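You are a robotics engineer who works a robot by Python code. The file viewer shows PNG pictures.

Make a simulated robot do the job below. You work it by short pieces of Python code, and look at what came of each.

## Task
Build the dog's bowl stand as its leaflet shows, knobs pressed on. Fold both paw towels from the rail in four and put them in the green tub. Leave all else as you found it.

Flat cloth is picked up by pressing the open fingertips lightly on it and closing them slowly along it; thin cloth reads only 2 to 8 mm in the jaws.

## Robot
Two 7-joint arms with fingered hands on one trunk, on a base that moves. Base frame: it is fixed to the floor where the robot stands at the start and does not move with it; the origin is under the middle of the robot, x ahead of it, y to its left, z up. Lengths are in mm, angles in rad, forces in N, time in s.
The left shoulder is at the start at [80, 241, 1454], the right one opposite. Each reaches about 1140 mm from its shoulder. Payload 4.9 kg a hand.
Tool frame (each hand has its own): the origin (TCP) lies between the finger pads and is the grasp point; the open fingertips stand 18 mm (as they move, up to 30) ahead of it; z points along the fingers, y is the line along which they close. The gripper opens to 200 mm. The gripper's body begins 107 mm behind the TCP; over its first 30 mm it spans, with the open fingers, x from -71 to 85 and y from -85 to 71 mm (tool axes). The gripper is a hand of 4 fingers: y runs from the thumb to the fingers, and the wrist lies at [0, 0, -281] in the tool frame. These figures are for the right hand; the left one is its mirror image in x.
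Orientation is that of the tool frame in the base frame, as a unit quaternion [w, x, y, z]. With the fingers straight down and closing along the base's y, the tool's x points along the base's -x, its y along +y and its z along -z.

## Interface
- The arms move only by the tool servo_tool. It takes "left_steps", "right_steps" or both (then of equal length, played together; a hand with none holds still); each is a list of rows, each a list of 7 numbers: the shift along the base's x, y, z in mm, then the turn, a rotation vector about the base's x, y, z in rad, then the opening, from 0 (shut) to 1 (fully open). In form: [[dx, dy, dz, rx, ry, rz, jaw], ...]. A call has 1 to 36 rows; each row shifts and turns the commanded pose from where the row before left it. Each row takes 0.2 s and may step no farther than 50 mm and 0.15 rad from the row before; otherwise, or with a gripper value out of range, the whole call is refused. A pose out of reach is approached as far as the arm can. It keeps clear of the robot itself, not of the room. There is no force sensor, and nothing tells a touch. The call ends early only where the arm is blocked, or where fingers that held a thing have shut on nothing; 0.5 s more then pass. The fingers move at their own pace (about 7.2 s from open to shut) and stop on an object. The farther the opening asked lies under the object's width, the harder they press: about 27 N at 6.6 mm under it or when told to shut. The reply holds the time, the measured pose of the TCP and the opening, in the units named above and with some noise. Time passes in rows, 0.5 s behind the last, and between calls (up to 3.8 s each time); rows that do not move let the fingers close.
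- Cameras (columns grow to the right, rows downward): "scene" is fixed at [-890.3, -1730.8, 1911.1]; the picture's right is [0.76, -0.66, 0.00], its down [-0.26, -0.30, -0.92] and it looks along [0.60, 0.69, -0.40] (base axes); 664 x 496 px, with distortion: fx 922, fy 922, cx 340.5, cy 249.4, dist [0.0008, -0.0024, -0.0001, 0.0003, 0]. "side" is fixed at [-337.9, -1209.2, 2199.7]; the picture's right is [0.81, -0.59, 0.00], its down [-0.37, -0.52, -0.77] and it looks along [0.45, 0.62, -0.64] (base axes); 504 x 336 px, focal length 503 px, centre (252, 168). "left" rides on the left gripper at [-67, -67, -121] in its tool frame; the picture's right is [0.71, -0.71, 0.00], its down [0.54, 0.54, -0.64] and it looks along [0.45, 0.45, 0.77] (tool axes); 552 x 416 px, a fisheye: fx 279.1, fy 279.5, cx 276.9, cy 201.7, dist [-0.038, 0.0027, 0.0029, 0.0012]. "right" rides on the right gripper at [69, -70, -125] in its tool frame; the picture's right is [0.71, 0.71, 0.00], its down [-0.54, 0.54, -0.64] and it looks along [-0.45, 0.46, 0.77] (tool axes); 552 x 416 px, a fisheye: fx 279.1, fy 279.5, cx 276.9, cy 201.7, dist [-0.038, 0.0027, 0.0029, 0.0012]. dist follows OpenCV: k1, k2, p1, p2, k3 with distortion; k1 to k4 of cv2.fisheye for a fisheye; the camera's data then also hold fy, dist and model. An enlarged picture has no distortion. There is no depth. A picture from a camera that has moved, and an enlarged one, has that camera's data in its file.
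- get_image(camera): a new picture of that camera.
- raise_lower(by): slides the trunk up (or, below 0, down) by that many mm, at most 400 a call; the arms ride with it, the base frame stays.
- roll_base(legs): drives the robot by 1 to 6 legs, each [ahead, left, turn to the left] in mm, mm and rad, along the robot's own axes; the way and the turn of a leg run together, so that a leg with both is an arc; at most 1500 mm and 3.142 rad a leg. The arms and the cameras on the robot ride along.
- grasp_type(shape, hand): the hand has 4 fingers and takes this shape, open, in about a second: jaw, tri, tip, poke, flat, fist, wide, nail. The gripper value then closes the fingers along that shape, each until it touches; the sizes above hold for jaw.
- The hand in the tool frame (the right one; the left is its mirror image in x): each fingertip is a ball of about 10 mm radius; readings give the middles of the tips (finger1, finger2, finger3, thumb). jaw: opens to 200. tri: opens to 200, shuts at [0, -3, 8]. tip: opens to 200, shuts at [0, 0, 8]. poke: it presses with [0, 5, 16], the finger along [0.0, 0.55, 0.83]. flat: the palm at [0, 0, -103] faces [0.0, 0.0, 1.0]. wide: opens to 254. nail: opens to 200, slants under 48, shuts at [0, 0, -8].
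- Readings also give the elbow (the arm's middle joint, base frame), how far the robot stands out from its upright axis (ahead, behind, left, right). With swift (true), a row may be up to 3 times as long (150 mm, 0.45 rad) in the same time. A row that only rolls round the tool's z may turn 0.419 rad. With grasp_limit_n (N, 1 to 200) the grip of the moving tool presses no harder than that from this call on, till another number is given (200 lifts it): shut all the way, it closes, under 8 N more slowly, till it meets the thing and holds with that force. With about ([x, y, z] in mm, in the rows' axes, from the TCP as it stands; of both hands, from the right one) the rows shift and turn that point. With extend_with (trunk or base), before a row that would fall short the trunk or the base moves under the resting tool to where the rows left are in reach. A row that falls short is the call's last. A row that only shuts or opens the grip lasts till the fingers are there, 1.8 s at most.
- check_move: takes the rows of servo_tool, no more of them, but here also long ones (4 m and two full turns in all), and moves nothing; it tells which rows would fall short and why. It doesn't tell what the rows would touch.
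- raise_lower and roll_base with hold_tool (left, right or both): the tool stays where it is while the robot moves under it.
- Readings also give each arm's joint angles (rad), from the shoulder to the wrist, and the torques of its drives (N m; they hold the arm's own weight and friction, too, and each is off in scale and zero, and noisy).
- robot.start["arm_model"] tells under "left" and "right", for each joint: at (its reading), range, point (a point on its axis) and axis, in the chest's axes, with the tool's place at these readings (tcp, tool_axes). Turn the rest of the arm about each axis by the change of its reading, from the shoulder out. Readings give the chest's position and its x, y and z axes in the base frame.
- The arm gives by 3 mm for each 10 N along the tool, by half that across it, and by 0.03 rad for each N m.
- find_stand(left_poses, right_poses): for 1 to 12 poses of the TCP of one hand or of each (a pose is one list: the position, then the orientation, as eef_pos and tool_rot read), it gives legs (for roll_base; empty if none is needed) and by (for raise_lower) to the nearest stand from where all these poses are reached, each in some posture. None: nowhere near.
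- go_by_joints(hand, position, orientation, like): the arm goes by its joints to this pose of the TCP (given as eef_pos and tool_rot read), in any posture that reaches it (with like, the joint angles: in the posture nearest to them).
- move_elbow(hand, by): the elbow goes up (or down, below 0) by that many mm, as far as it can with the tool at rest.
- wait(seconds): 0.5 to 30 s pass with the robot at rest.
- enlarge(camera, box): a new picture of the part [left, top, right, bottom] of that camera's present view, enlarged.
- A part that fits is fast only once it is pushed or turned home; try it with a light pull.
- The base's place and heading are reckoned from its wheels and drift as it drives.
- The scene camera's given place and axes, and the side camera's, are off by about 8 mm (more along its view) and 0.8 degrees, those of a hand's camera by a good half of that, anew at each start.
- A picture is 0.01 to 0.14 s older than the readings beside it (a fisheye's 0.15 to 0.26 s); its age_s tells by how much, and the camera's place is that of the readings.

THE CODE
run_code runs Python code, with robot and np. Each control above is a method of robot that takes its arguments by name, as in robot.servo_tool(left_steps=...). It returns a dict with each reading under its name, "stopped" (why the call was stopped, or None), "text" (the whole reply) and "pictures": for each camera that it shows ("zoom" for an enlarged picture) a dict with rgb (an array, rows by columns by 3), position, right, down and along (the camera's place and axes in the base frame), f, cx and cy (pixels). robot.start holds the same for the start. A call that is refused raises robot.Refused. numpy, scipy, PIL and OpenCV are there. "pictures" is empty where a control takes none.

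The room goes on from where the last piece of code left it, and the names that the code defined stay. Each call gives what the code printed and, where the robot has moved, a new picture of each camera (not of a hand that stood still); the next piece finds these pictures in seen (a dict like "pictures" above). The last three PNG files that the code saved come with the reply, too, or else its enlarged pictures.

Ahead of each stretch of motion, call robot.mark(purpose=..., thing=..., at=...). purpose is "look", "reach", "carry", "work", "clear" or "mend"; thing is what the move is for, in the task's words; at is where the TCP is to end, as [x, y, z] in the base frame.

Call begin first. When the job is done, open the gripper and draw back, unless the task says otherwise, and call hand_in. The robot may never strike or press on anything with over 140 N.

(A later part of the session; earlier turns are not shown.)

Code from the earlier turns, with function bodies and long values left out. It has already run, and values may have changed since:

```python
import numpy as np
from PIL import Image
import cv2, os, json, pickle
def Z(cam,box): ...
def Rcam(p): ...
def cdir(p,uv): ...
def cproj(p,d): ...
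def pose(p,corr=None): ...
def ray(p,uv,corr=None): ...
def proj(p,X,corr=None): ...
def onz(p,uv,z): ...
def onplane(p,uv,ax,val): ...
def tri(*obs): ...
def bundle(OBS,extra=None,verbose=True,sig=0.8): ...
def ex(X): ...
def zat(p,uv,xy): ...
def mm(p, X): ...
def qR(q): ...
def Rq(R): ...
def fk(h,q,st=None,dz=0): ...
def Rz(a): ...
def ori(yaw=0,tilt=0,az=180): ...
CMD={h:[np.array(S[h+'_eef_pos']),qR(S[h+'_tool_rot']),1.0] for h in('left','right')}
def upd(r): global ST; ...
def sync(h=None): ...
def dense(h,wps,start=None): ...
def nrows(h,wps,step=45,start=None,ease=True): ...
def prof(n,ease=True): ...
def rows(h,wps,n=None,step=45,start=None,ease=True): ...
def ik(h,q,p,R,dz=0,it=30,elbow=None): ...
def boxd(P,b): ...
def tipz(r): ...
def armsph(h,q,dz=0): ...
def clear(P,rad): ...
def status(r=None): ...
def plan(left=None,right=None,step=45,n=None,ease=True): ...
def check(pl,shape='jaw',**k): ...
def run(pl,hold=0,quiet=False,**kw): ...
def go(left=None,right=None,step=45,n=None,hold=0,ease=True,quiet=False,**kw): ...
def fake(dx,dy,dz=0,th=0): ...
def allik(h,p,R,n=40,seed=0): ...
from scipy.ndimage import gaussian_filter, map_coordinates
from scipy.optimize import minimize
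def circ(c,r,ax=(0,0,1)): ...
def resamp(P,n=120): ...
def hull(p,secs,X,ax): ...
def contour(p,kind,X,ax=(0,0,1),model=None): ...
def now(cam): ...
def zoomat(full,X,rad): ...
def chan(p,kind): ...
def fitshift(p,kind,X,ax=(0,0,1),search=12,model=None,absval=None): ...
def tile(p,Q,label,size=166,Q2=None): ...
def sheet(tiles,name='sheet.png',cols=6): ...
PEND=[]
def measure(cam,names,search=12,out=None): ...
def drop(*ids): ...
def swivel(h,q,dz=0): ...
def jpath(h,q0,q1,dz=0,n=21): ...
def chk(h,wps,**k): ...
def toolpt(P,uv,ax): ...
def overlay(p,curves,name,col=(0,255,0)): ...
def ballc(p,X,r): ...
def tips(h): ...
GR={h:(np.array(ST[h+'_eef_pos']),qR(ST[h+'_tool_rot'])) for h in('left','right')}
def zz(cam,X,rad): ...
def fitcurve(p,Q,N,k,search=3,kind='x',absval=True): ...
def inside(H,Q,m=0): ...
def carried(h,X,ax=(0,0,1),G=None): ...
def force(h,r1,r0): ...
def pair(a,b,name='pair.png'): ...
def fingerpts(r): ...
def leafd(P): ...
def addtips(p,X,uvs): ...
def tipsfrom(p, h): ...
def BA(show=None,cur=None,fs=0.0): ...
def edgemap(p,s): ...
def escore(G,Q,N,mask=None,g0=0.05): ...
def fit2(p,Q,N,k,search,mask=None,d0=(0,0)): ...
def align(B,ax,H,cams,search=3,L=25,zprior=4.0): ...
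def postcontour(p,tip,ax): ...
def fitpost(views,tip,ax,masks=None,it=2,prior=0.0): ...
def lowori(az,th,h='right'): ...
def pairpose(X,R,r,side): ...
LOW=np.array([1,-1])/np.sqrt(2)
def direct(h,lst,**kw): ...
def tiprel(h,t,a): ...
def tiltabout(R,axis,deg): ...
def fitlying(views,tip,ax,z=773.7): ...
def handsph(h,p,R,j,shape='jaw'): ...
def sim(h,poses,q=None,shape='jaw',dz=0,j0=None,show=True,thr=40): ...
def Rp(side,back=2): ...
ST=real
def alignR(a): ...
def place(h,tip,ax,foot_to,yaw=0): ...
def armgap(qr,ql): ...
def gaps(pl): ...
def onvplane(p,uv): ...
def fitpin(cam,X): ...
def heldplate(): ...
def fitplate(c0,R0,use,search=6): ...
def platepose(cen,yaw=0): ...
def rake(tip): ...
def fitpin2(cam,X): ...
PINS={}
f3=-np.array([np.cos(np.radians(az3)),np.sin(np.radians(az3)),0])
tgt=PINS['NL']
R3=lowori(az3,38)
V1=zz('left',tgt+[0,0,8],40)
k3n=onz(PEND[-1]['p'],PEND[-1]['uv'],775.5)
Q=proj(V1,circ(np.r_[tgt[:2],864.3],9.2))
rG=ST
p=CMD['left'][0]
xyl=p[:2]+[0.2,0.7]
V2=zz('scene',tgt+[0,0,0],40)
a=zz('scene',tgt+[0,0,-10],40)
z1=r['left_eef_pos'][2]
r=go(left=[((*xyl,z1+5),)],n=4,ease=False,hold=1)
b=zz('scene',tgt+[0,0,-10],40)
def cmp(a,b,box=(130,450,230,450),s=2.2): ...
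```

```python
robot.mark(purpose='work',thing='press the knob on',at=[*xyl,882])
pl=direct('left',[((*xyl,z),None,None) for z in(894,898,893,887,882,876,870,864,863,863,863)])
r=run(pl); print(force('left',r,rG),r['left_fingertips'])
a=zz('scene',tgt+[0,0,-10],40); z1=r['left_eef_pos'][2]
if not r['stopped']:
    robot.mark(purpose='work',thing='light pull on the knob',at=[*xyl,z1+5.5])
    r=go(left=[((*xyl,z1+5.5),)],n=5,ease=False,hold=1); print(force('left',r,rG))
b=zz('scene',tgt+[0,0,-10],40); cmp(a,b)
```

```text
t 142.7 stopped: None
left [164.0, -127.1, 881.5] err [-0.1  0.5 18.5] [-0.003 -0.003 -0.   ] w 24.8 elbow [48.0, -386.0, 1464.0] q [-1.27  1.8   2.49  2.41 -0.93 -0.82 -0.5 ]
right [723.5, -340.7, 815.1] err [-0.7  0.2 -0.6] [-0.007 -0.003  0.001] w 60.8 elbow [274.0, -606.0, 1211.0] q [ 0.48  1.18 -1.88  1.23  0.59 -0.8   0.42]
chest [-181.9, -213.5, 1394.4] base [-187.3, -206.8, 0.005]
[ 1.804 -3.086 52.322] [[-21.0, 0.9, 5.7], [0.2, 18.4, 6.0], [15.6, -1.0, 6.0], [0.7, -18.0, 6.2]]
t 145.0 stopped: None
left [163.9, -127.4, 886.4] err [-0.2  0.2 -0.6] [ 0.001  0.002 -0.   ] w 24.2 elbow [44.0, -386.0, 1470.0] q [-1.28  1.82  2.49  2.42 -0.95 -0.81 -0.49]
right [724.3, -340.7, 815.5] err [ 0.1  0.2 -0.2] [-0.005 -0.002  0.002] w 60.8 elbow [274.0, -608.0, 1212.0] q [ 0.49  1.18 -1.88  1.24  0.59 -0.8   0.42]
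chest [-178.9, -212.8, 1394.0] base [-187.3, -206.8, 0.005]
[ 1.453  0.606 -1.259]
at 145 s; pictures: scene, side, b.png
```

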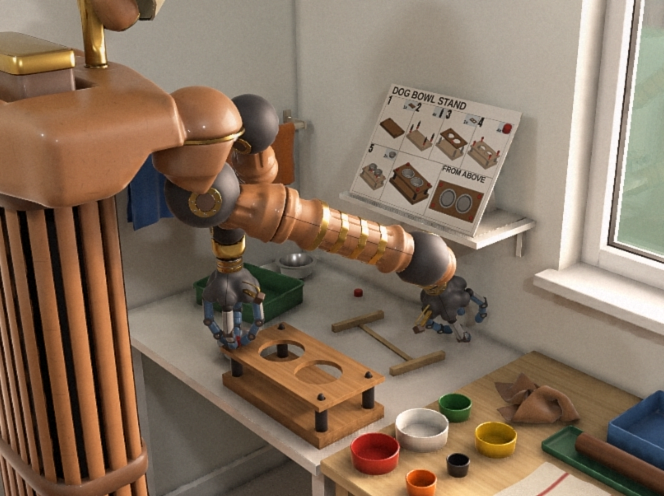

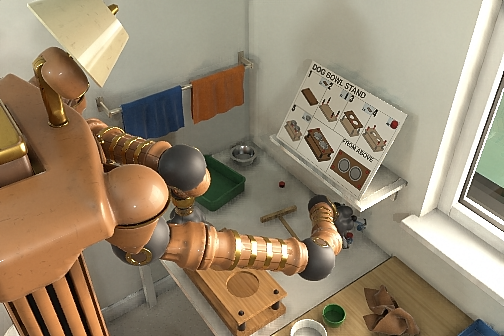

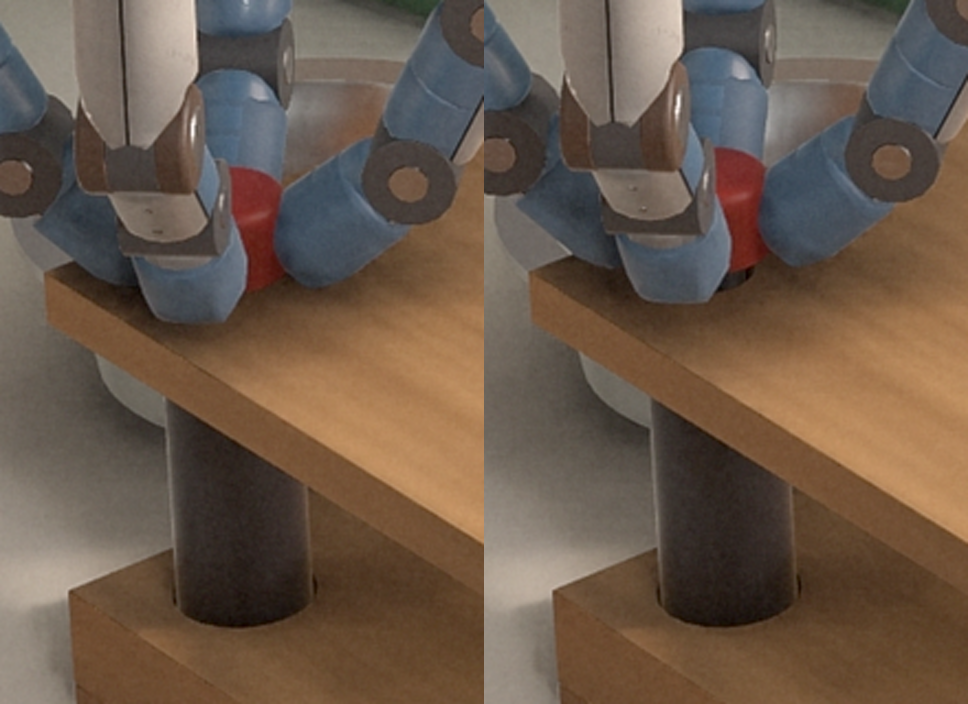

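```python
robot.mark(purpose='work',thing='press the knob on from above',at=[tgt[0],tgt[1],898])
kc=np.array([tgt[0],tgt[1]+.6])
r=run(direct('left',[((*xyl,883.5),None,0),(None,None,.19),((*kc,895),None,.19),((*kc,905),None,.19)]),quiet=True)
V2=zz('scene',tgt+[0,0,-10],40)
r=run(direct('left',[(None,None,0),(None,None,0)]),quiet=True); print(r['left_fingertips']); rG=r
r=run(direct('left',[((*kc,z),None,0) for z in(900,895,890,885,881,881,881)])); print(force('left',r,rG),r['left_fingertips'])
a=zz('scene',tgt+[0,0,-10],40); cmp(V2,a)
```

```text
[[-10.7, -1.4, 11.8], [0.4, 9.6, 11.6], [12.0, -1.2, 10.2], [0.0, -11.1, 9.8]]
t 151.0 stopped: stopped in row 6 (left hand): the arm was blocked; the commanded pose is now the measured one
left [168.2, -126.2, 903.3] err [ 2.5  2.3 22.3] [ 0.003 -0.008  0.004] w 0.0 elbow [43.0, -383.0, 1488.0] q [-1.29  1.86  2.46  2.45 -0.97 -0.8  -0.49]
right [724.1, -340.5, 815.0] err [-0.1  0.4 -0.7] [-0.005 -0.002  0.002] w 60.8 elbow [274.0, -608.0, 1211.0] q [ 0.49  1.18 -1.88  1.24  0.59 -0.8   0.42]
chest [-179.4, -213.1, 1393.5] base [-187.4, -206.8, 0.005]
t: 151.0
left_eef_pos: [168.2, -126.2, 903.3]
left_tool_rot: [0.003, 0.381, 0.925, 0.003]
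left_width: 0.0
left_shape: jaw
left_fingertips: [[-11.7, -0.3, 10.9], [0.4, 9.6, 11.6], [12.2, -0.4, 9.8], [-0.4, -10.2, 10.6]]
left_joint angles: [-1.286, 1.855, 2.463, 2.447, -0.972, -0.799, -0.487]
left_joint torques: [0.32, 28.3, -4.22, 2.34, -0.27, 0.11, -0.13]
left_elbow: [43.0, -383.0, 1488.0]
right_eef_pos: [724.1, -340.5, 815.0]
right_tool_rot: [0.299, 0.337, 0.883, 0.131]
right_width: 60.8
right_shape: jaw
right_fingertips: [[39.7, 0.1, 8.5], [0.1, 39.8, 7.8], [-40.3, 0.2, 8.4], [-0.3, -40.8, 8.0]]
right_joint angles: [0.489, 1.178, -1.876, 1.236, 0.59, -0.805, 0.419]
right_joint torques: [-0.69, 33.5, 13.42, 1.88, -1.01, 0.1, 0.01]
right_elbow: [274.0, -608.0, 1211.0]
left joints allow a turn about the tool's z of: [0.0, -0.349]
trunk travel left (down, up): [-413.0, 427.0]
robot x, y, heading: [-187.4, -206.8, 0.005]
stands out: [960.0, 300.0, 340.0, 480.0]
chest position: [-179.4, -213.1, 1393.5]
chest axes: [[1.0, -0.0005, -0.0039], [0.0005, 1.0, 0.002], [0.0039, -0.002, 1.0]]
stopped in row 6 (left hand): the arm was blocked; the commanded pose is now the measured one
[-1.16  -0.853  1.711] [[-11.7, -0.3, 10.9], [0.4, 9.6, 11.6], [12.2, -0.4, 9.8], [-0.4, -10.2, 10.6]]
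at 151 s; pictures: scene, left, side, b.png
```

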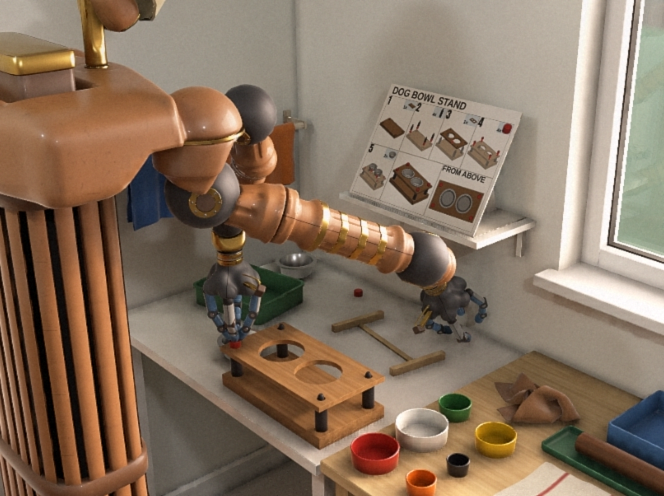

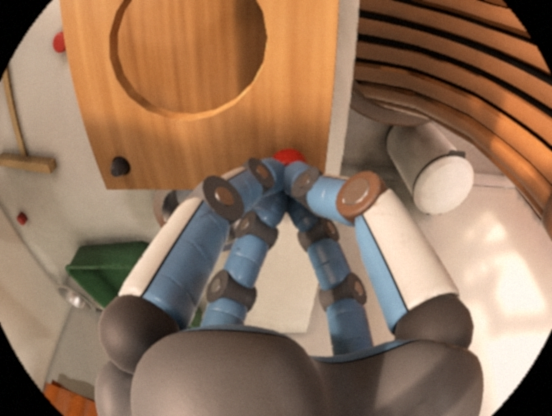

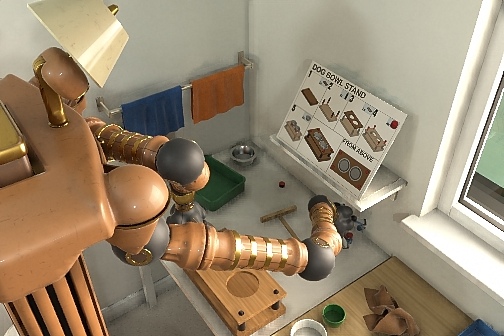

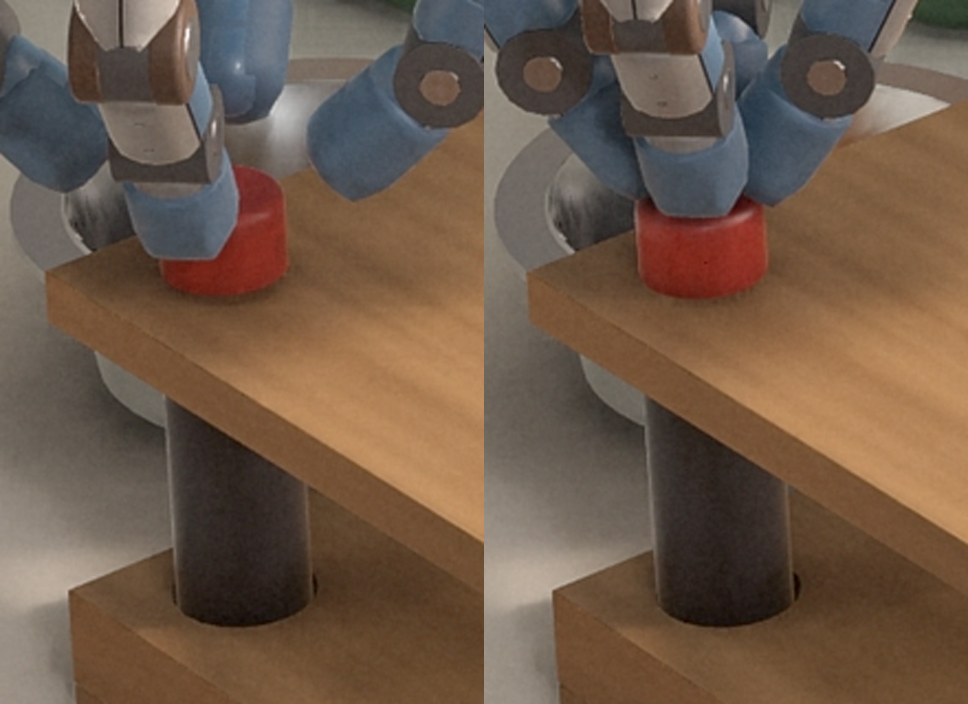

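```python
sync('left'); RL=ori(-45)
kk=onz(a,(322,234),873); print(kk)
kc=np.array([tgt[0]-.6,tgt[1]+.6])
robot.mark(purpose='work',thing='light pull on the knob',at=[*kc,888])
r=run(direct('left',[((*kc,907),RL,.21),(None,None,.21),((*kc,895),None,.21),((*kc,884.5),None,.21),(None,None,0),(None,None,0)]),quiet=True); rG=r; print(r['left_width'])
a=zz('scene',tgt+[0,0,-10],40)
r=go(left=[((*kc,888.5),)],n=3,ease=False,hold=1); print(force('left',r,rG))
b=zz('scene',tgt+[0,0,-10],40); cmp(a,b)
```

```text
[ 163.784 -124.514  873.   ]
19.5
t 154.7 stopped: None
left [165.8, -128.3, 886.9] err [ 0.7  0.2 -1.6] [-0.001 -0.002  0.004] w 19.5 elbow [44.0, -386.0, 1471.0] q [-1.29  1.82  2.48  2.42 -0.94 -0.81 -0.49]
right [724.3, -340.5, 814.3] err [ 0.1  0.4 -1.4] [-0.005 -0.002  0.002] w 60.8 elbow [274.0, -608.0, 1211.0] q [ 0.49  1.18 -1.88  1.23  0.59 -0.8   0.42]
chest [-178.7, -212.8, 1393.9] base [-187.3, -206.8, 0.005]
[ 0.503 -1.047 -4.634]
at 155 s; pictures: scene, left, side, b.png
```

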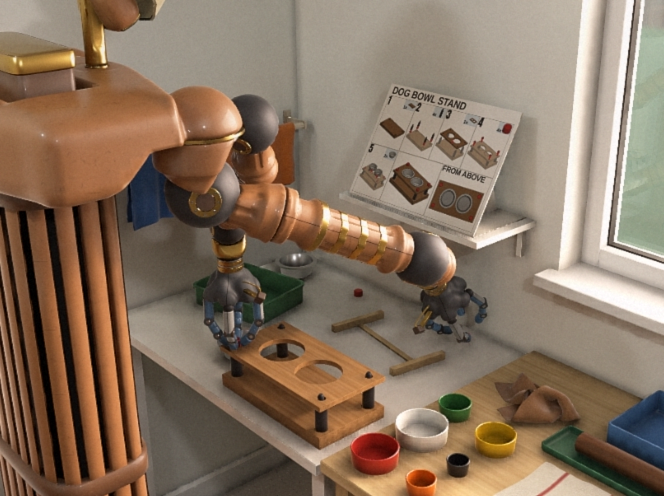

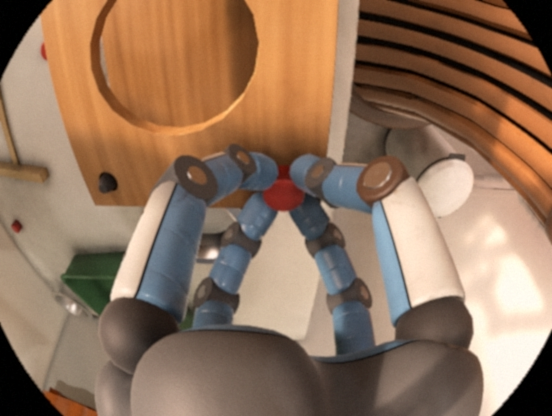

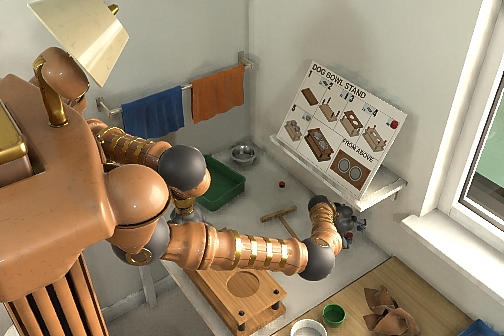

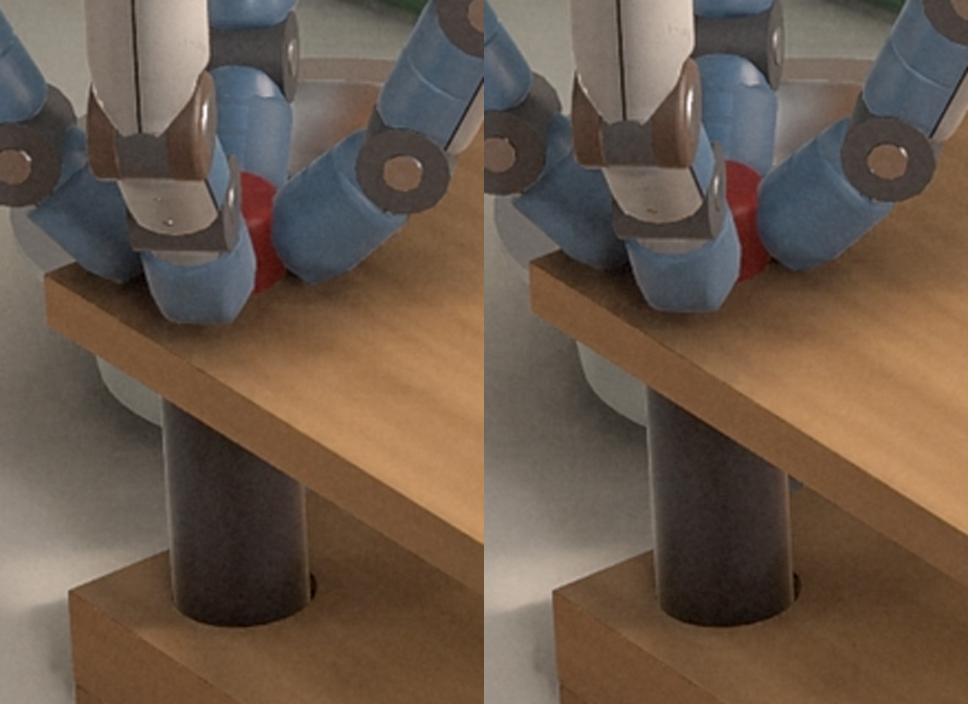

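```python
robot.mark(purpose='clear',thing='pressed knob (left); right reaches the knob under the shelf',at=[*kc,915])
r=run(direct('left',[((*kc,883.5),None,0),(None,None,.22),(None,None,.22)]),quiet=True)
sync('right')
k3n=np.array([740.0,-340.3]); 
g3o=pairpose(np.r_[k3n,771.8]-2.5*f3,R3,39,LOW)
wl=[((*kc,912),None,.24),((300,40,945),None,.24)]
wr=[(g3o+[0,0,6]-8*f3,R3,.29),(g3o,R3,.29)]
pl=plan(left=wl,right=wr,step=38); sim('right',pl['right'][1]); sim('left',pl['left'][1])
r=run(pl,hold=1)
V1=zz('right',np.r_[k3n,770],40)
print(tips('right').round(1), onz(V1,(276,276),768))
```

```text
right 9 rows; ikerr 0.0002 q [ 0.4   1.16 -1.86  1.05  0.67 -0.71  0.35] elbow [ 283. -573. 1205.] 
  hand {'shelf': (39, 0), 'wallx': (6, 8), 'table': (1, 8), 'plate': (9, 8)} arm {'shelf': (36, 6), 'leaflet': (57, 2)}
left 9 rows; ikerr 0.0 q [-0.7   1.98  2.37  2.28 -1.38 -0.71 -0.71] elbow [ 237. -216. 1547.] 
  hand {'post4': (10, 0), 'top': (17, 0)} arm {}
t 159.0 stopped: None
left [171.4, -121.0, 917.0] err [-128.6 -161.   -28. ] [-0.003 -0.003  0.004] w 47.4 elbow [41.0, -382.0, 1494.0] q [-1.29  1.87  2.42  2.46 -1.02 -0.83 -0.47]
right [730.8, -339.7, 811.8] err [-23.5  -0.1  16.7] [-0.005 -0.002  0.002] w 57.4 elbow [276.0, -601.0, 1210.0] q [ 0.47  1.17 -1.87  1.2   0.6  -0.79  0.4 ]
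chest [-178.9, -212.7, 1394.2] base [-187.3, -206.8, 0.005]
[[ 712.9 -312.8  788. ]
 [ 756.  -311.6  822.7]
 [ 758.8 -365.7  822.4]
 [ 715.6 -367.5  788.9]] [ 737.921 -340.42   768.   ]
at 159 s; pictures: scene, right, left, side, 612_zoom.png
```

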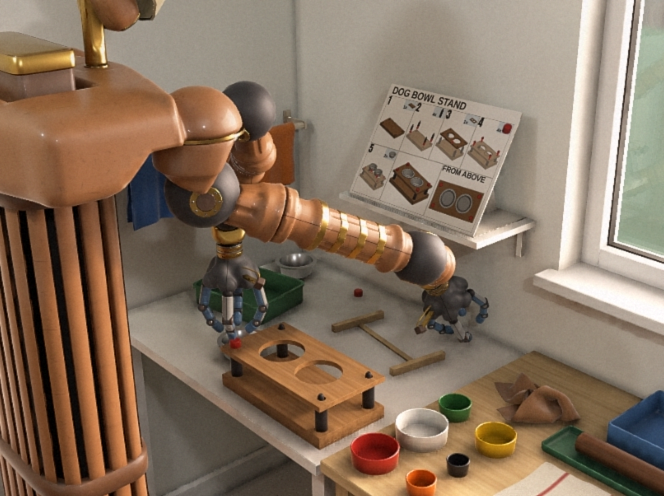

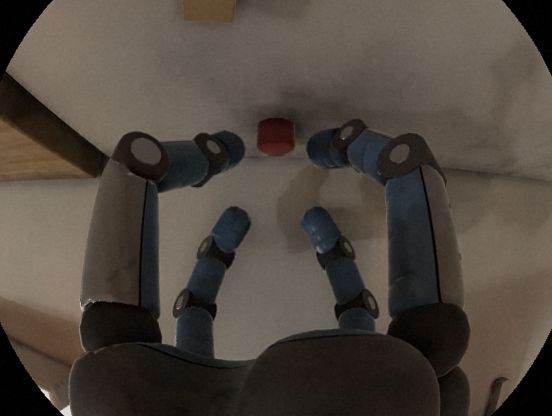

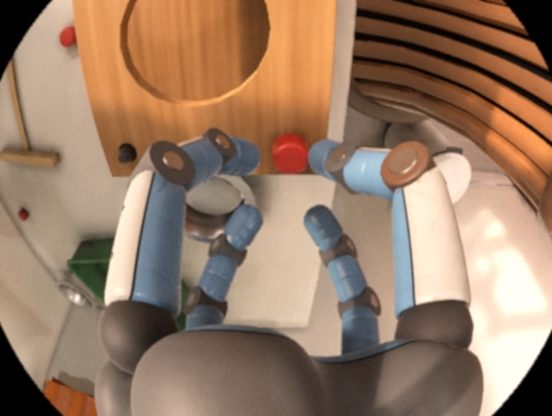

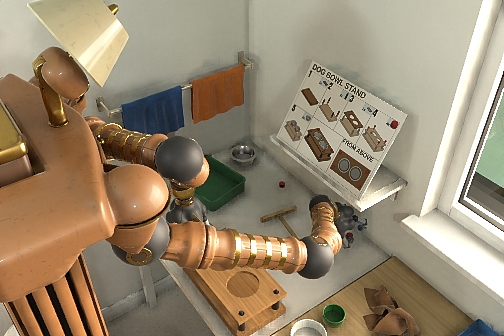

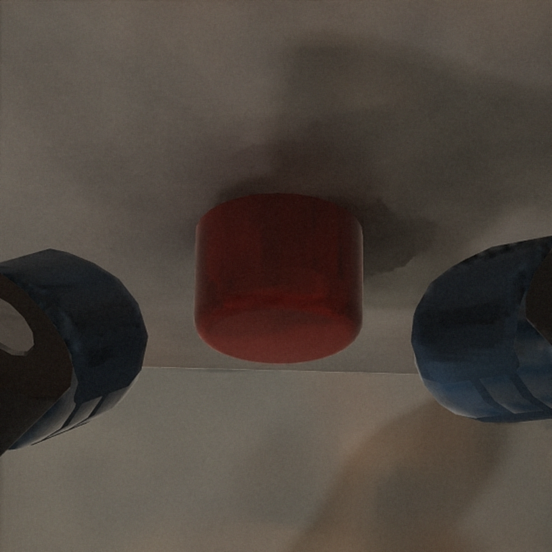

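```python
print(r['text'][-700:]); sync()
pl=plan(left=[((300,40,935),RL,.24)],step=38); check(pl)
```

```text
0.883, 0.131]
right_width: 57.4
right_shape: jaw
right_fingertips: [[39.3, 0.3, 8.5], [-0.9, 38.5, 7.8], [-38.8, -0.1, 8.2], [0.3, -38.3, 7.8]]
right_joint angles: [0.471, 1.173, -1.871, 1.201, 0.6, -0.789, 0.405]
right_joint torques: [-0.55, 33.17, 13.75, 2.23, -0.98, 0.01, 0.03]
right_elbow: [276.0, -601.0, 1210.0]
left joints allow a turn about the tool's z of: [0.0, 0.0]
right joints allow a turn about the tool's z of: [3.491, -4.014]
trunk travel left (down, up): [-413.0, 427.0]
robot x, y, heading: [-187.3, -206.8, 0.005]
stands out: [960.0, 300.0, 340.0, 480.0]
chest position: [-178.9, -212.7, 1394.2]
chest axes: [[1.0, -0.0005, -0.0043], [0.0005, 1.0, 0.0017], [0.0043, -0.0017, 1.0]]
left 7 rows; ikerr 0.0 q [-0.75  1.9   2.32  2.27 -1.34 -0.8  -0.7 ] elbow [ 231. -241. 1513.] 
  hand {'post4': (24, 0), 'top': (36, 0)} arm {}
every row is in reach
left fingertips at the last pose, as now bent (base frame): [[324.0, 16.0, 926.0], [324.0, 64.0, 926.0], [276.0, 64.0, 926.0], [276.0, 16.0, 926.0]]
at 159 s; pictures: scene, side
```

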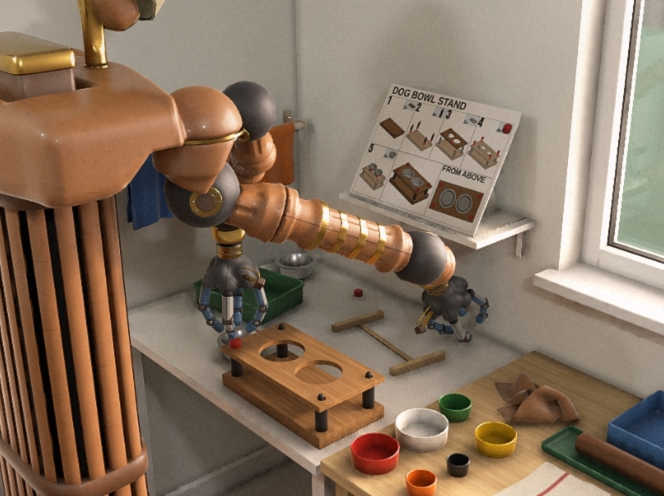

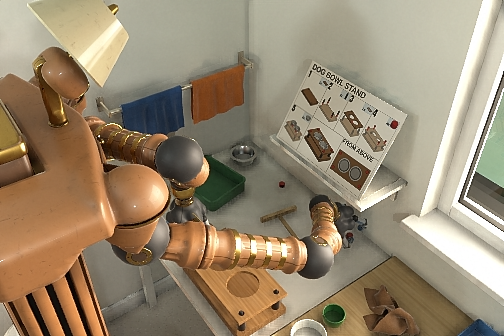

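```python
def run(pl,hold=0,quiet=False,force_=False,**kw):
    a={h+'_steps':v[0]+[[0,0,0,0,0,0,v[0][-1][6]]]*hold for h,v in pl.items()}
    if not force_:
        t=robot.check_move(**a)['text']
        if 'every row is in reach' not in t: raise RuntimeError(t)
    r=upd(robot.servo_tool(**a,**kw))
    for h,v in pl.items(): CMD[h]=[np.array(v[1][-1][0]),v[1][-1][1],v[1][-1][2]]
    big=[h for h in pl if np.linalg.norm(np.array(r[h+'_eef_pos'])-CMD[h][0])>24]
    if not quiet or r['stopped'] or big: status()
    if r['stopped'] or big:
        print('!! short/stopped',big,r['stopped'])
        for h in pl: sync(h)
    return r
pl=plan(left=[((300,40,935),RL,.24)],right=[(g3o+[0,0,5]-8*f3,R3,.29),(g3o,R3,.29)],step=38)
r=run(pl,hold=1)
V1=zz('right',np.r_[k3n,770],40); print(tips('right').round(1))
```

```text
t 161.0 stopped: None
left [300.3, 40.6, 934.0] err [ 0.3  0.6 -1. ] [ 0.001  0.002 -0.005] w 47.4 elbow [188.0, -310.0, 1410.0] q [-0.94  1.65  2.11  2.27 -1.26 -1.11 -0.6 ]
right [754.0, -339.5, 794.8] err [-0.3  0.1 -0.3] [-0.004 -0.     0.002] w 57.4 elbow [282.0, -575.0, 1204.0] q [ 0.41  1.16 -1.86  1.06  0.65 -0.72  0.35]
chest [-178.1, -212.0, 1394.3] base [-187.4, -206.8, 0.005]
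[[ 736.  -312.5  771. ]
 [ 779.3 -311.4  805.7]
 [ 782.1 -365.5  805.3]
 [ 738.8 -367.3  772. ]]
at 161 s; pictures: scene, right, left, side, 619_zoom.png
```

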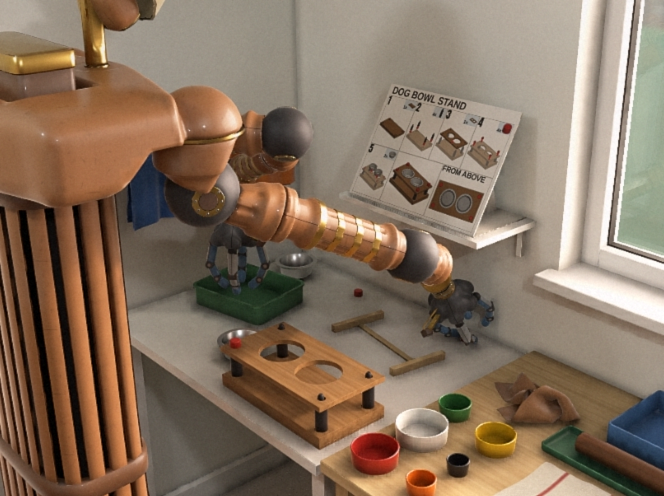

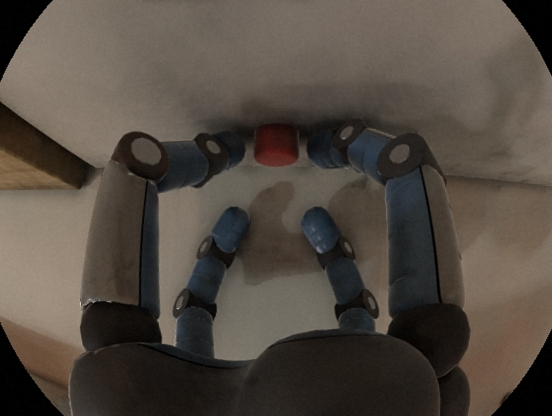

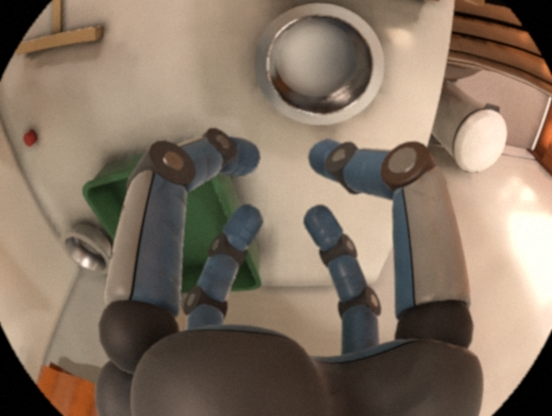

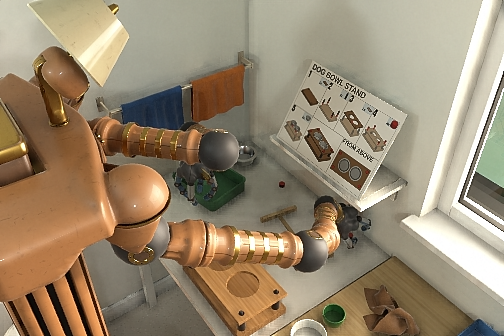

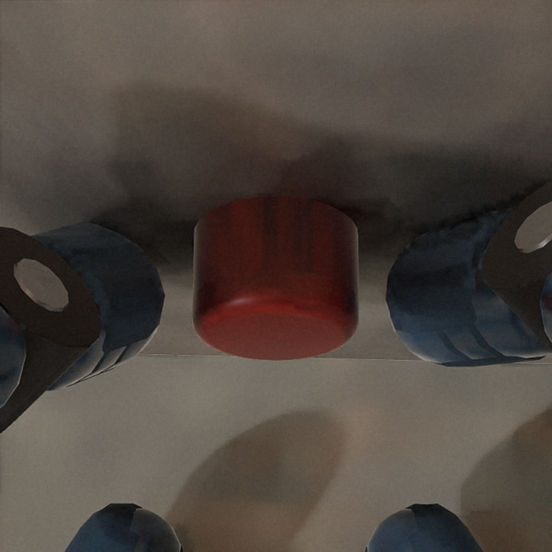

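```python
robot.mark(purpose='reach',thing='knob under the shelf',at=(CMD['right'][0]+[-2.5,0,-4]).tolist())
p=CMD['right'][0]
r=run(direct('right',[(p-1.0*f3+[0,0,-1.5],None,.265),(p-2*f3+[0,0,-3],None,.24),(p-2.5*f3+[0,0,-4],None,.22),(p-2.5*f3+[0,0,-4.5],None,.14),(None,None,.14),(None,None,.14)]),grasp_limit_n=7); print(r['right_fingertips'],tips('right').round(1))
V0=zz('right',np.r_[k3n,770],40)
```

```text
t 162.8 stopped: None
left [300.2, 40.6, 934.0] err [ 0.2  0.6 -1. ] [ 0.002 -0.001 -0.005] w 47.4 elbow [188.0, -310.0, 1410.0] q [-0.94  1.65  2.11  2.28 -1.26 -1.11 -0.61]
right [752.1, -339.5, 790.2] err [ 0.3  0.2 -0.4] [-0.004 -0.     0.002] w 40.6 elbow [281.0, -574.0, 1201.0] q [ 0.41  1.15 -1.86  1.06  0.64 -0.71  0.35]
chest [-178.0, -211.9, 1394.3] base [-187.3, -206.8, 0.005]
[[27.4, 3.5, 6.0], [0.3, 20.5, 4.1], [-20.4, 0.4, 4.7], [0.3, -27.9, 6.7]] [[ 741.3 -318.3  775. ]
 [ 765.1 -324.   795.7]
 [ 767.3 -352.8  795.6]
 [ 741.6 -359.7  772.7]]
at 163 s; pictures: scene, right, side, 624_zoom.png
```

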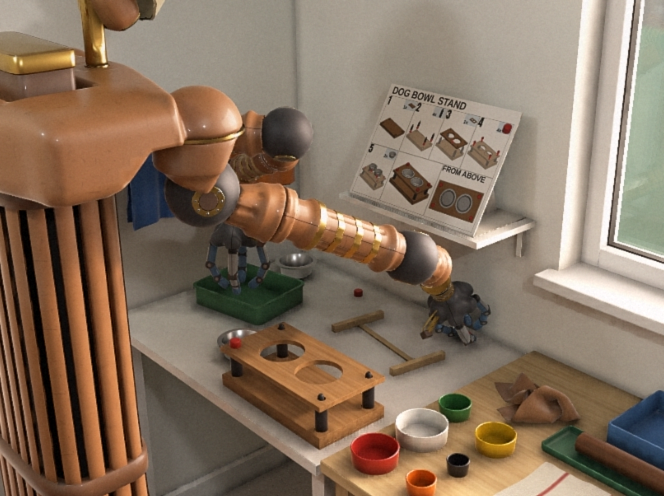

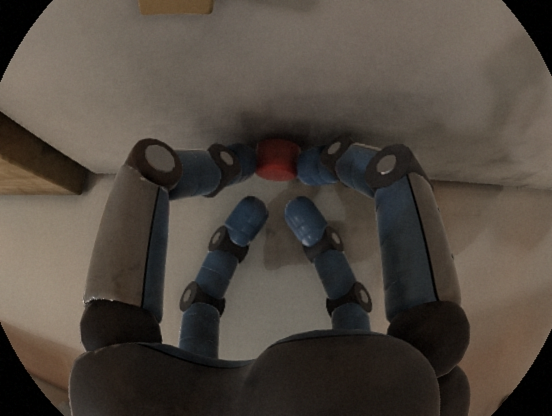

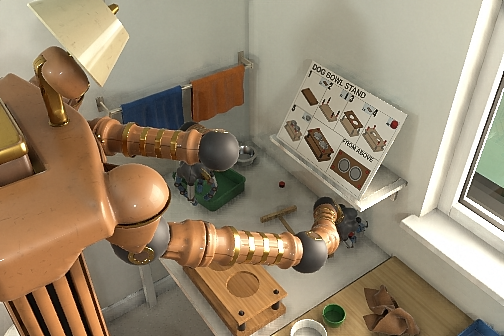

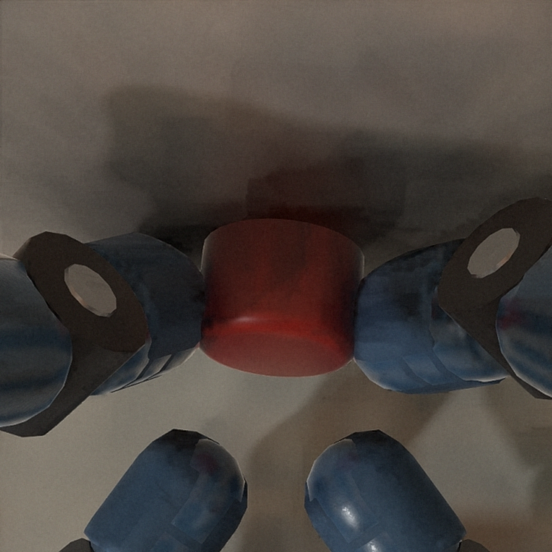

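```python
p0=np.array(ST['right_eef_pos']); R0=qR(ST['right_tool_rot']); GR['right']=(p0,R0)
KM=[[(0,11.8),(-1.2,13),(-15.6,13)]]
def knobcont(p,top,ax):
    Q,N=contour(p,'k',top,ax,model=KM); return Q,N
def fitknob(views,top,ax,prior=.002,masks=None):
    ax=np.array(ax,float); u=np.cross(ax,[.3,.5,.1]);u/=np.linalg.norm(u);v=np.cross(ax,u); mid=np.array(top)-8*ax
    def unp(x):
        a=ax+u*x[3]/13+v*x[4]/13; a/=np.linalg.norm(a); return mid+x[:3]+8*a,a
    x=np.zeros(5)
    for s in(.8,.3):
        Gs=[]
        for p in views:
            I=-chan(p,'k'); sg=max(1.3,s/mm(p,mid)); Gs.append((gaussian_filter(I,sg,order=(0,1))*sg,gaussian_filter(I,sg,order=(1,0))*sg))
        def f(x):
            t,a=unp(x); sc=0
            for p,(gx,gy) in zip(views,Gs):
                Q,N=knobcont(p,t,a); co=[Q[:,1],Q[:,0]]; g=-(map_coordinates(gx,co,order=1)*N[:,0]+map_coordinates(gy,co,order=1)*N[:,1]); sc+=(g/(np.abs(g)+.25)).mean()
            return -sc+prior*(x@x)
        x=minimize(f,x,method='Nelder-Mead',options=dict(xatol=.02,fatol=1e-5,initial_simplex=np.vstack([x,x+np.eye(5)*s*1.5]),maxfev=600)).x
    t,a=unp(x); sheet([tile(p,np.vstack([knobcont(p,t,a)[0],proj(p,circ(t,11.8,a))]),p['cam'],420) for p in views],'fp.png'); return t,a
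t,a=fitknob([V0],[741.5,-339,778.5],[0,0,1]); print(t,a)
K3=(t,a)
robot.mark(purpose='carry',thing='knob onto the far right pin',at=[302,-445,895])
def placek(h,K,top_to,yaw,level=True):
    p0,R0=GR[h]; M=Rz(yaw)@(alignR(K[1]) if level else np.eye(3)); return np.array(top_to)-M@(K[0]-p0),M@R0
tg=PINS['FR']
wps=[(p0+[-4,0,12],R0),(p0+[-70,-8,55],R0),placek('right',K3,(450,-410,905),45),placek('right',K3,(tg[0],tg[1],902),92)]
pl=plan(right=wps,step=34); sim('right',pl['right'][1]); gaps(pl)
```

```text
[ 740.347 -338.891  778.342] [-0.167 -0.007  0.986]
right 21 rows; ikerr 0.0001 q [ 1.08  1.69 -2.27  2.14  1.75 -0.54 -1.7 ] elbow [ 134. -829. 1422.] 
  hand {'shelf': (31, 1), 'wallx': (21, 0), 'table': (18, 0), 'plate': (21, 0), 'post1': (10, 19), 'top': (22, 20)} arm {'shelf': (29, 1), 'leaflet': (51, 1)}
arm gap [155, 166, 177, 186, 193, 200, 206, 210, 213, 215, 217, 218, 220, 221, 222, 223, 224, 225, 226, 227, 227]
at 163 s; pictures: fp.png
```

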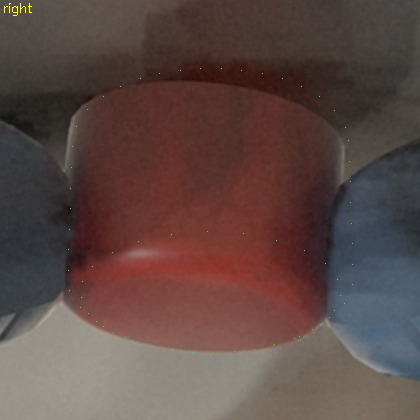

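```python
K3=(np.array([741.5,-339,778.8]),np.array([0,0,1.]))
wps=[(p0+[-4,0,12],R0),(p0+[-70,-8,55],R0),placek('right',K3,(450,-410,905),45),placek('right',K3,(tg[0],tg[1],902),92)]
r=go(right=wps,step=34,hold=1)
t,a=carried('right',*K3); print(t,a)
V1=zz('right',t-[0,0,18],38); V2=zz('scene',t-[0,0,18],40); V3=zz('side',t-[0,0,18],40)
```

```text
t 167.3 stopped: None
left [299.5, 40.4, 934.3] err [-0.5  0.4 -0.7] [ 0.001  0.002 -0.005] w 47.4 elbow [189.0, -309.0, 1410.0] q [-0.94  1.65  2.11  2.27 -1.26 -1.11 -0.61]
right [302.0, -429.5, 913.4] err [-0.4 -0.6 -0. ] [ 0.002 -0.001 -0.001] w 39.1 elbow [186.0, -780.0, 1489.0] q [ 0.9   1.86 -2.56  2.07 -0.16  0.3   0.27]
chest [-179.2, -213.3, 1395.7] base [-187.3, -206.8, 0.005]
[ 301.878 -440.088  901.979] [-0.001 -0.002  1.   ]
at 167 s; pictures: scene, right, side, 629_zoom.png, 631_zoom.png, 633_zoom.png
```

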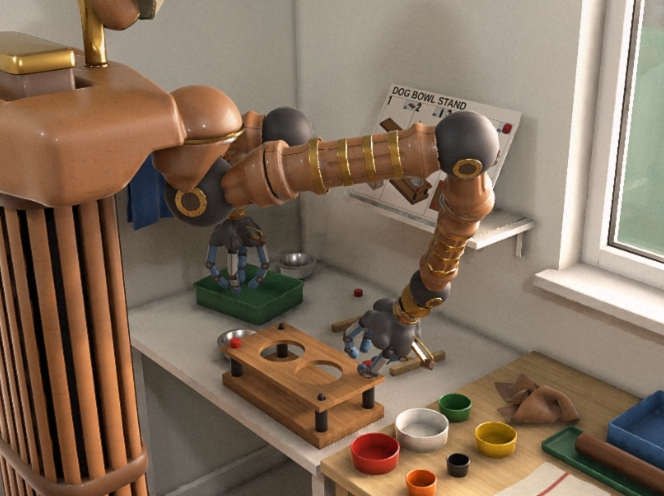

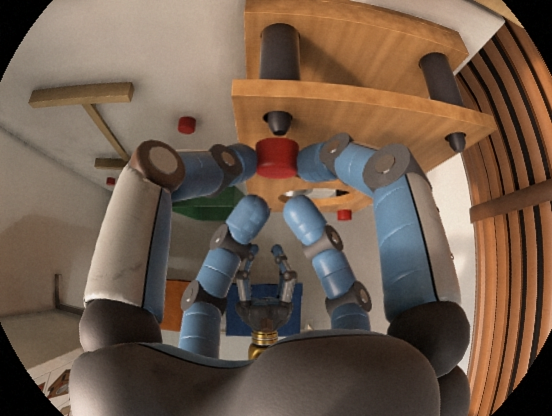

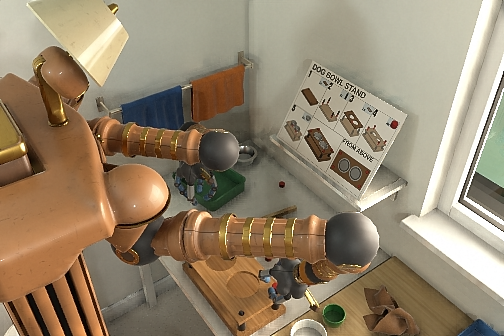

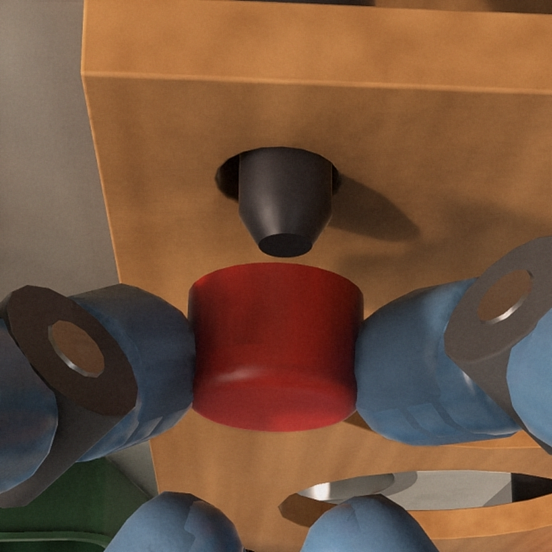

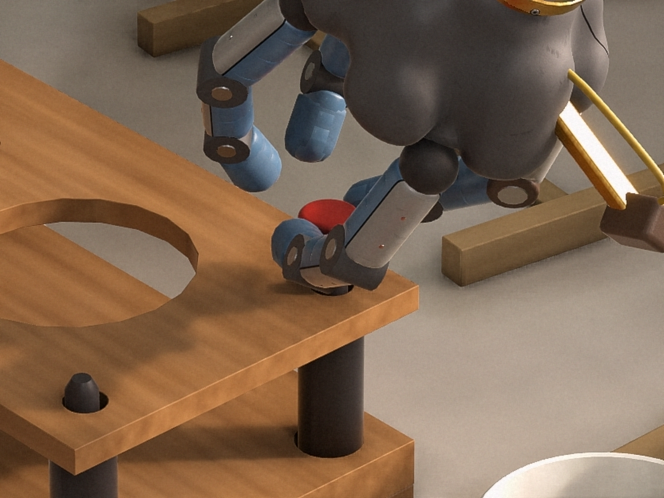

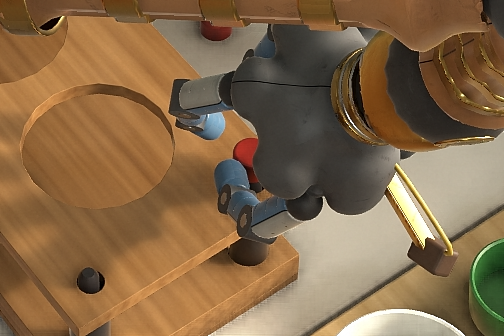

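```python
kt,e=tri((V1,(275.5,403)),(V2,(329,212))); print(kt,e)
pn=onz(V1,(285,245),875.9); print('pin',pn,tg, 'ray miss',tri((V1,(285,245)),(V2,proj(V2,tg)[0])))
sheet([tile(p,np.vstack([knobcont(p,kt,[0,0,1])[0],proj(p,circ(kt,11.8))]),p['cam'],420) for p in (V1,V2,V3)],'fp.png')
```

```text
[ 301.714 -439.424  900.346] [0.0, 0.0]
pin [ 300.566 -440.296  875.9  ] [ 302.281 -439.549  875.822] ray miss (array([ 300.763, -441.251,  876.746]), [0.3, 0.3])
at 167 s; pictures: fp.png
```

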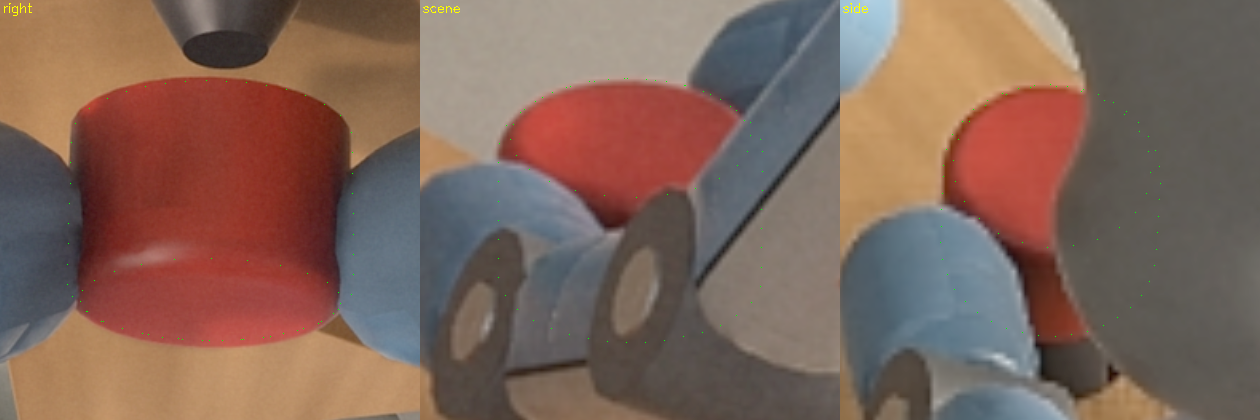

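```python
p=CMD['right'][0]; xy=p[:2]-[1.1,1.0]; rG=ST
r=go(right=[((*xy,p[2]-5),),((*xy,p[2]-18.5),)],n=5,ease=False,hold=1); print(force('right',r,rG))
V1=zz('right',tg,38)
```

```text
t 169.0 stopped: None
left [299.6, 40.4, 934.3] err [-0.4  0.4 -0.7] [ 0.001  0.002 -0.005] w 47.4 elbow [189.0, -309.0, 1409.0] q [-0.94  1.65  2.1   2.28 -1.26 -1.12 -0.61]
right [300.9, -430.0, 895.9] err [-0.4 -0.1  1. ] [ 0.    -0.002 -0.001] w 39.4 elbow [186.0, -785.0, 1470.0] q [ 0.9   1.82 -2.56  2.05 -0.23  0.29  0.32]
chest [-179.2, -213.2, 1393.5] base [-187.3, -206.8, 0.005]
[ 1.363 -0.206  2.6  ]
at 169 s; pictures: scene, right, side, 638_zoom.png
```

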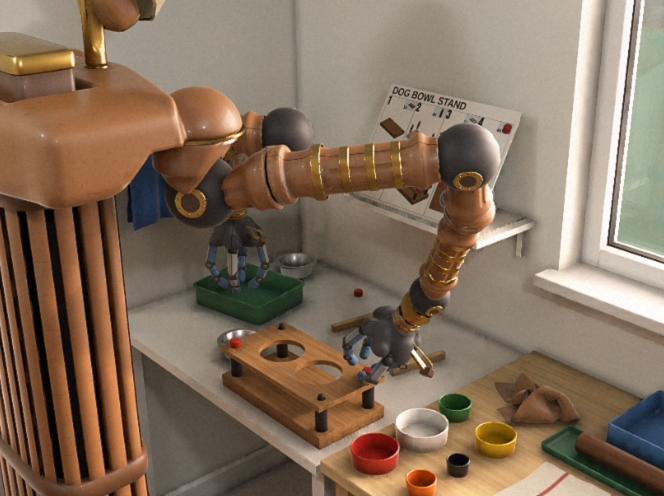

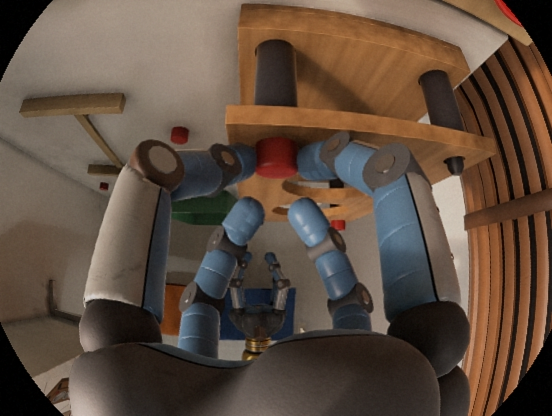

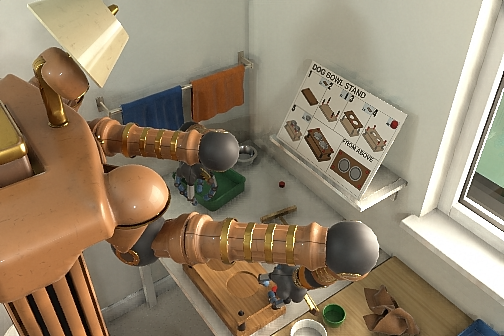

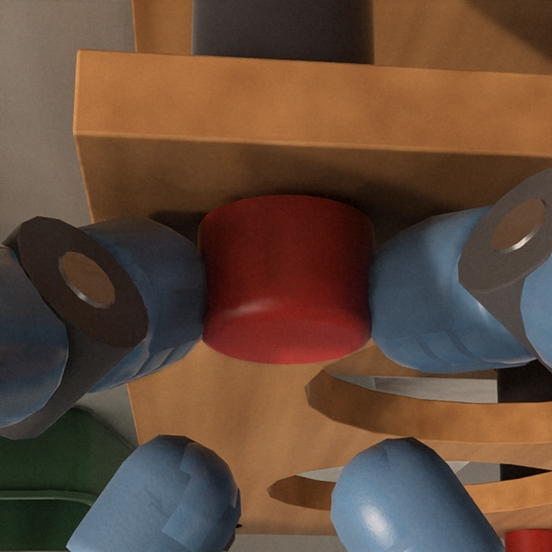

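```python
robot.mark(purpose='work',thing='press the knob on from above',at=[tg[0],tg[1],900])
p=CMD['right'][0]
r=run(direct('right',[(p+[0,0,2],None,.27),(None,None,.27)]),quiet=True,grasp_limit_n=200)
wps=[(p+[0,-3,28],None,.27),((tg[0],tg[1],912),ori(45),0)]
pl=plan(right=wps,step=36); sim('right',pl['right'][1])
r=run(pl,hold=1); print(r['right_fingertips'])
V2=zz('scene',tg+[0,0,5],40); V3=zz('side',tg,40)
```

```text
right 9 rows; ikerr 0.0002 q [ 0.52  2.02 -2.56  2.24 -1.83  0.53  2.41] elbow [ 268. -640. 1556.] 
  hand {'post1': (8, 0), 'top': (16, 0)} arm {}
t 172.6 stopped: None
left [299.5, 40.4, 934.4] err [-0.5  0.4 -0.6] [ 0.002 -0.001 -0.005] w 47.4 elbow [188.0, -310.0, 1410.0] q [-0.94  1.65  2.11  2.27 -1.26 -1.11 -0.61]
right [302.1, -440.0, 912.7] err [-0.2 -0.5  0.7] [0.003 0.003 0.   ] w 0.0 elbow [251.0, -696.0, 1518.0] q [ 0.66  1.92 -2.42  2.24 -1.84  0.7   2.33]
chest [-179.0, -212.6, 1394.7] base [-187.3, -206.8, 0.005]
[[11.3, -0.1, 9.5], [1.2, 10.6, 9.4], [-10.6, 0.2, 10.1], [-0.5, -10.8, 9.9]]
at 173 s; pictures: scene, right, side, 645_zoom.png, 647_zoom.png
```

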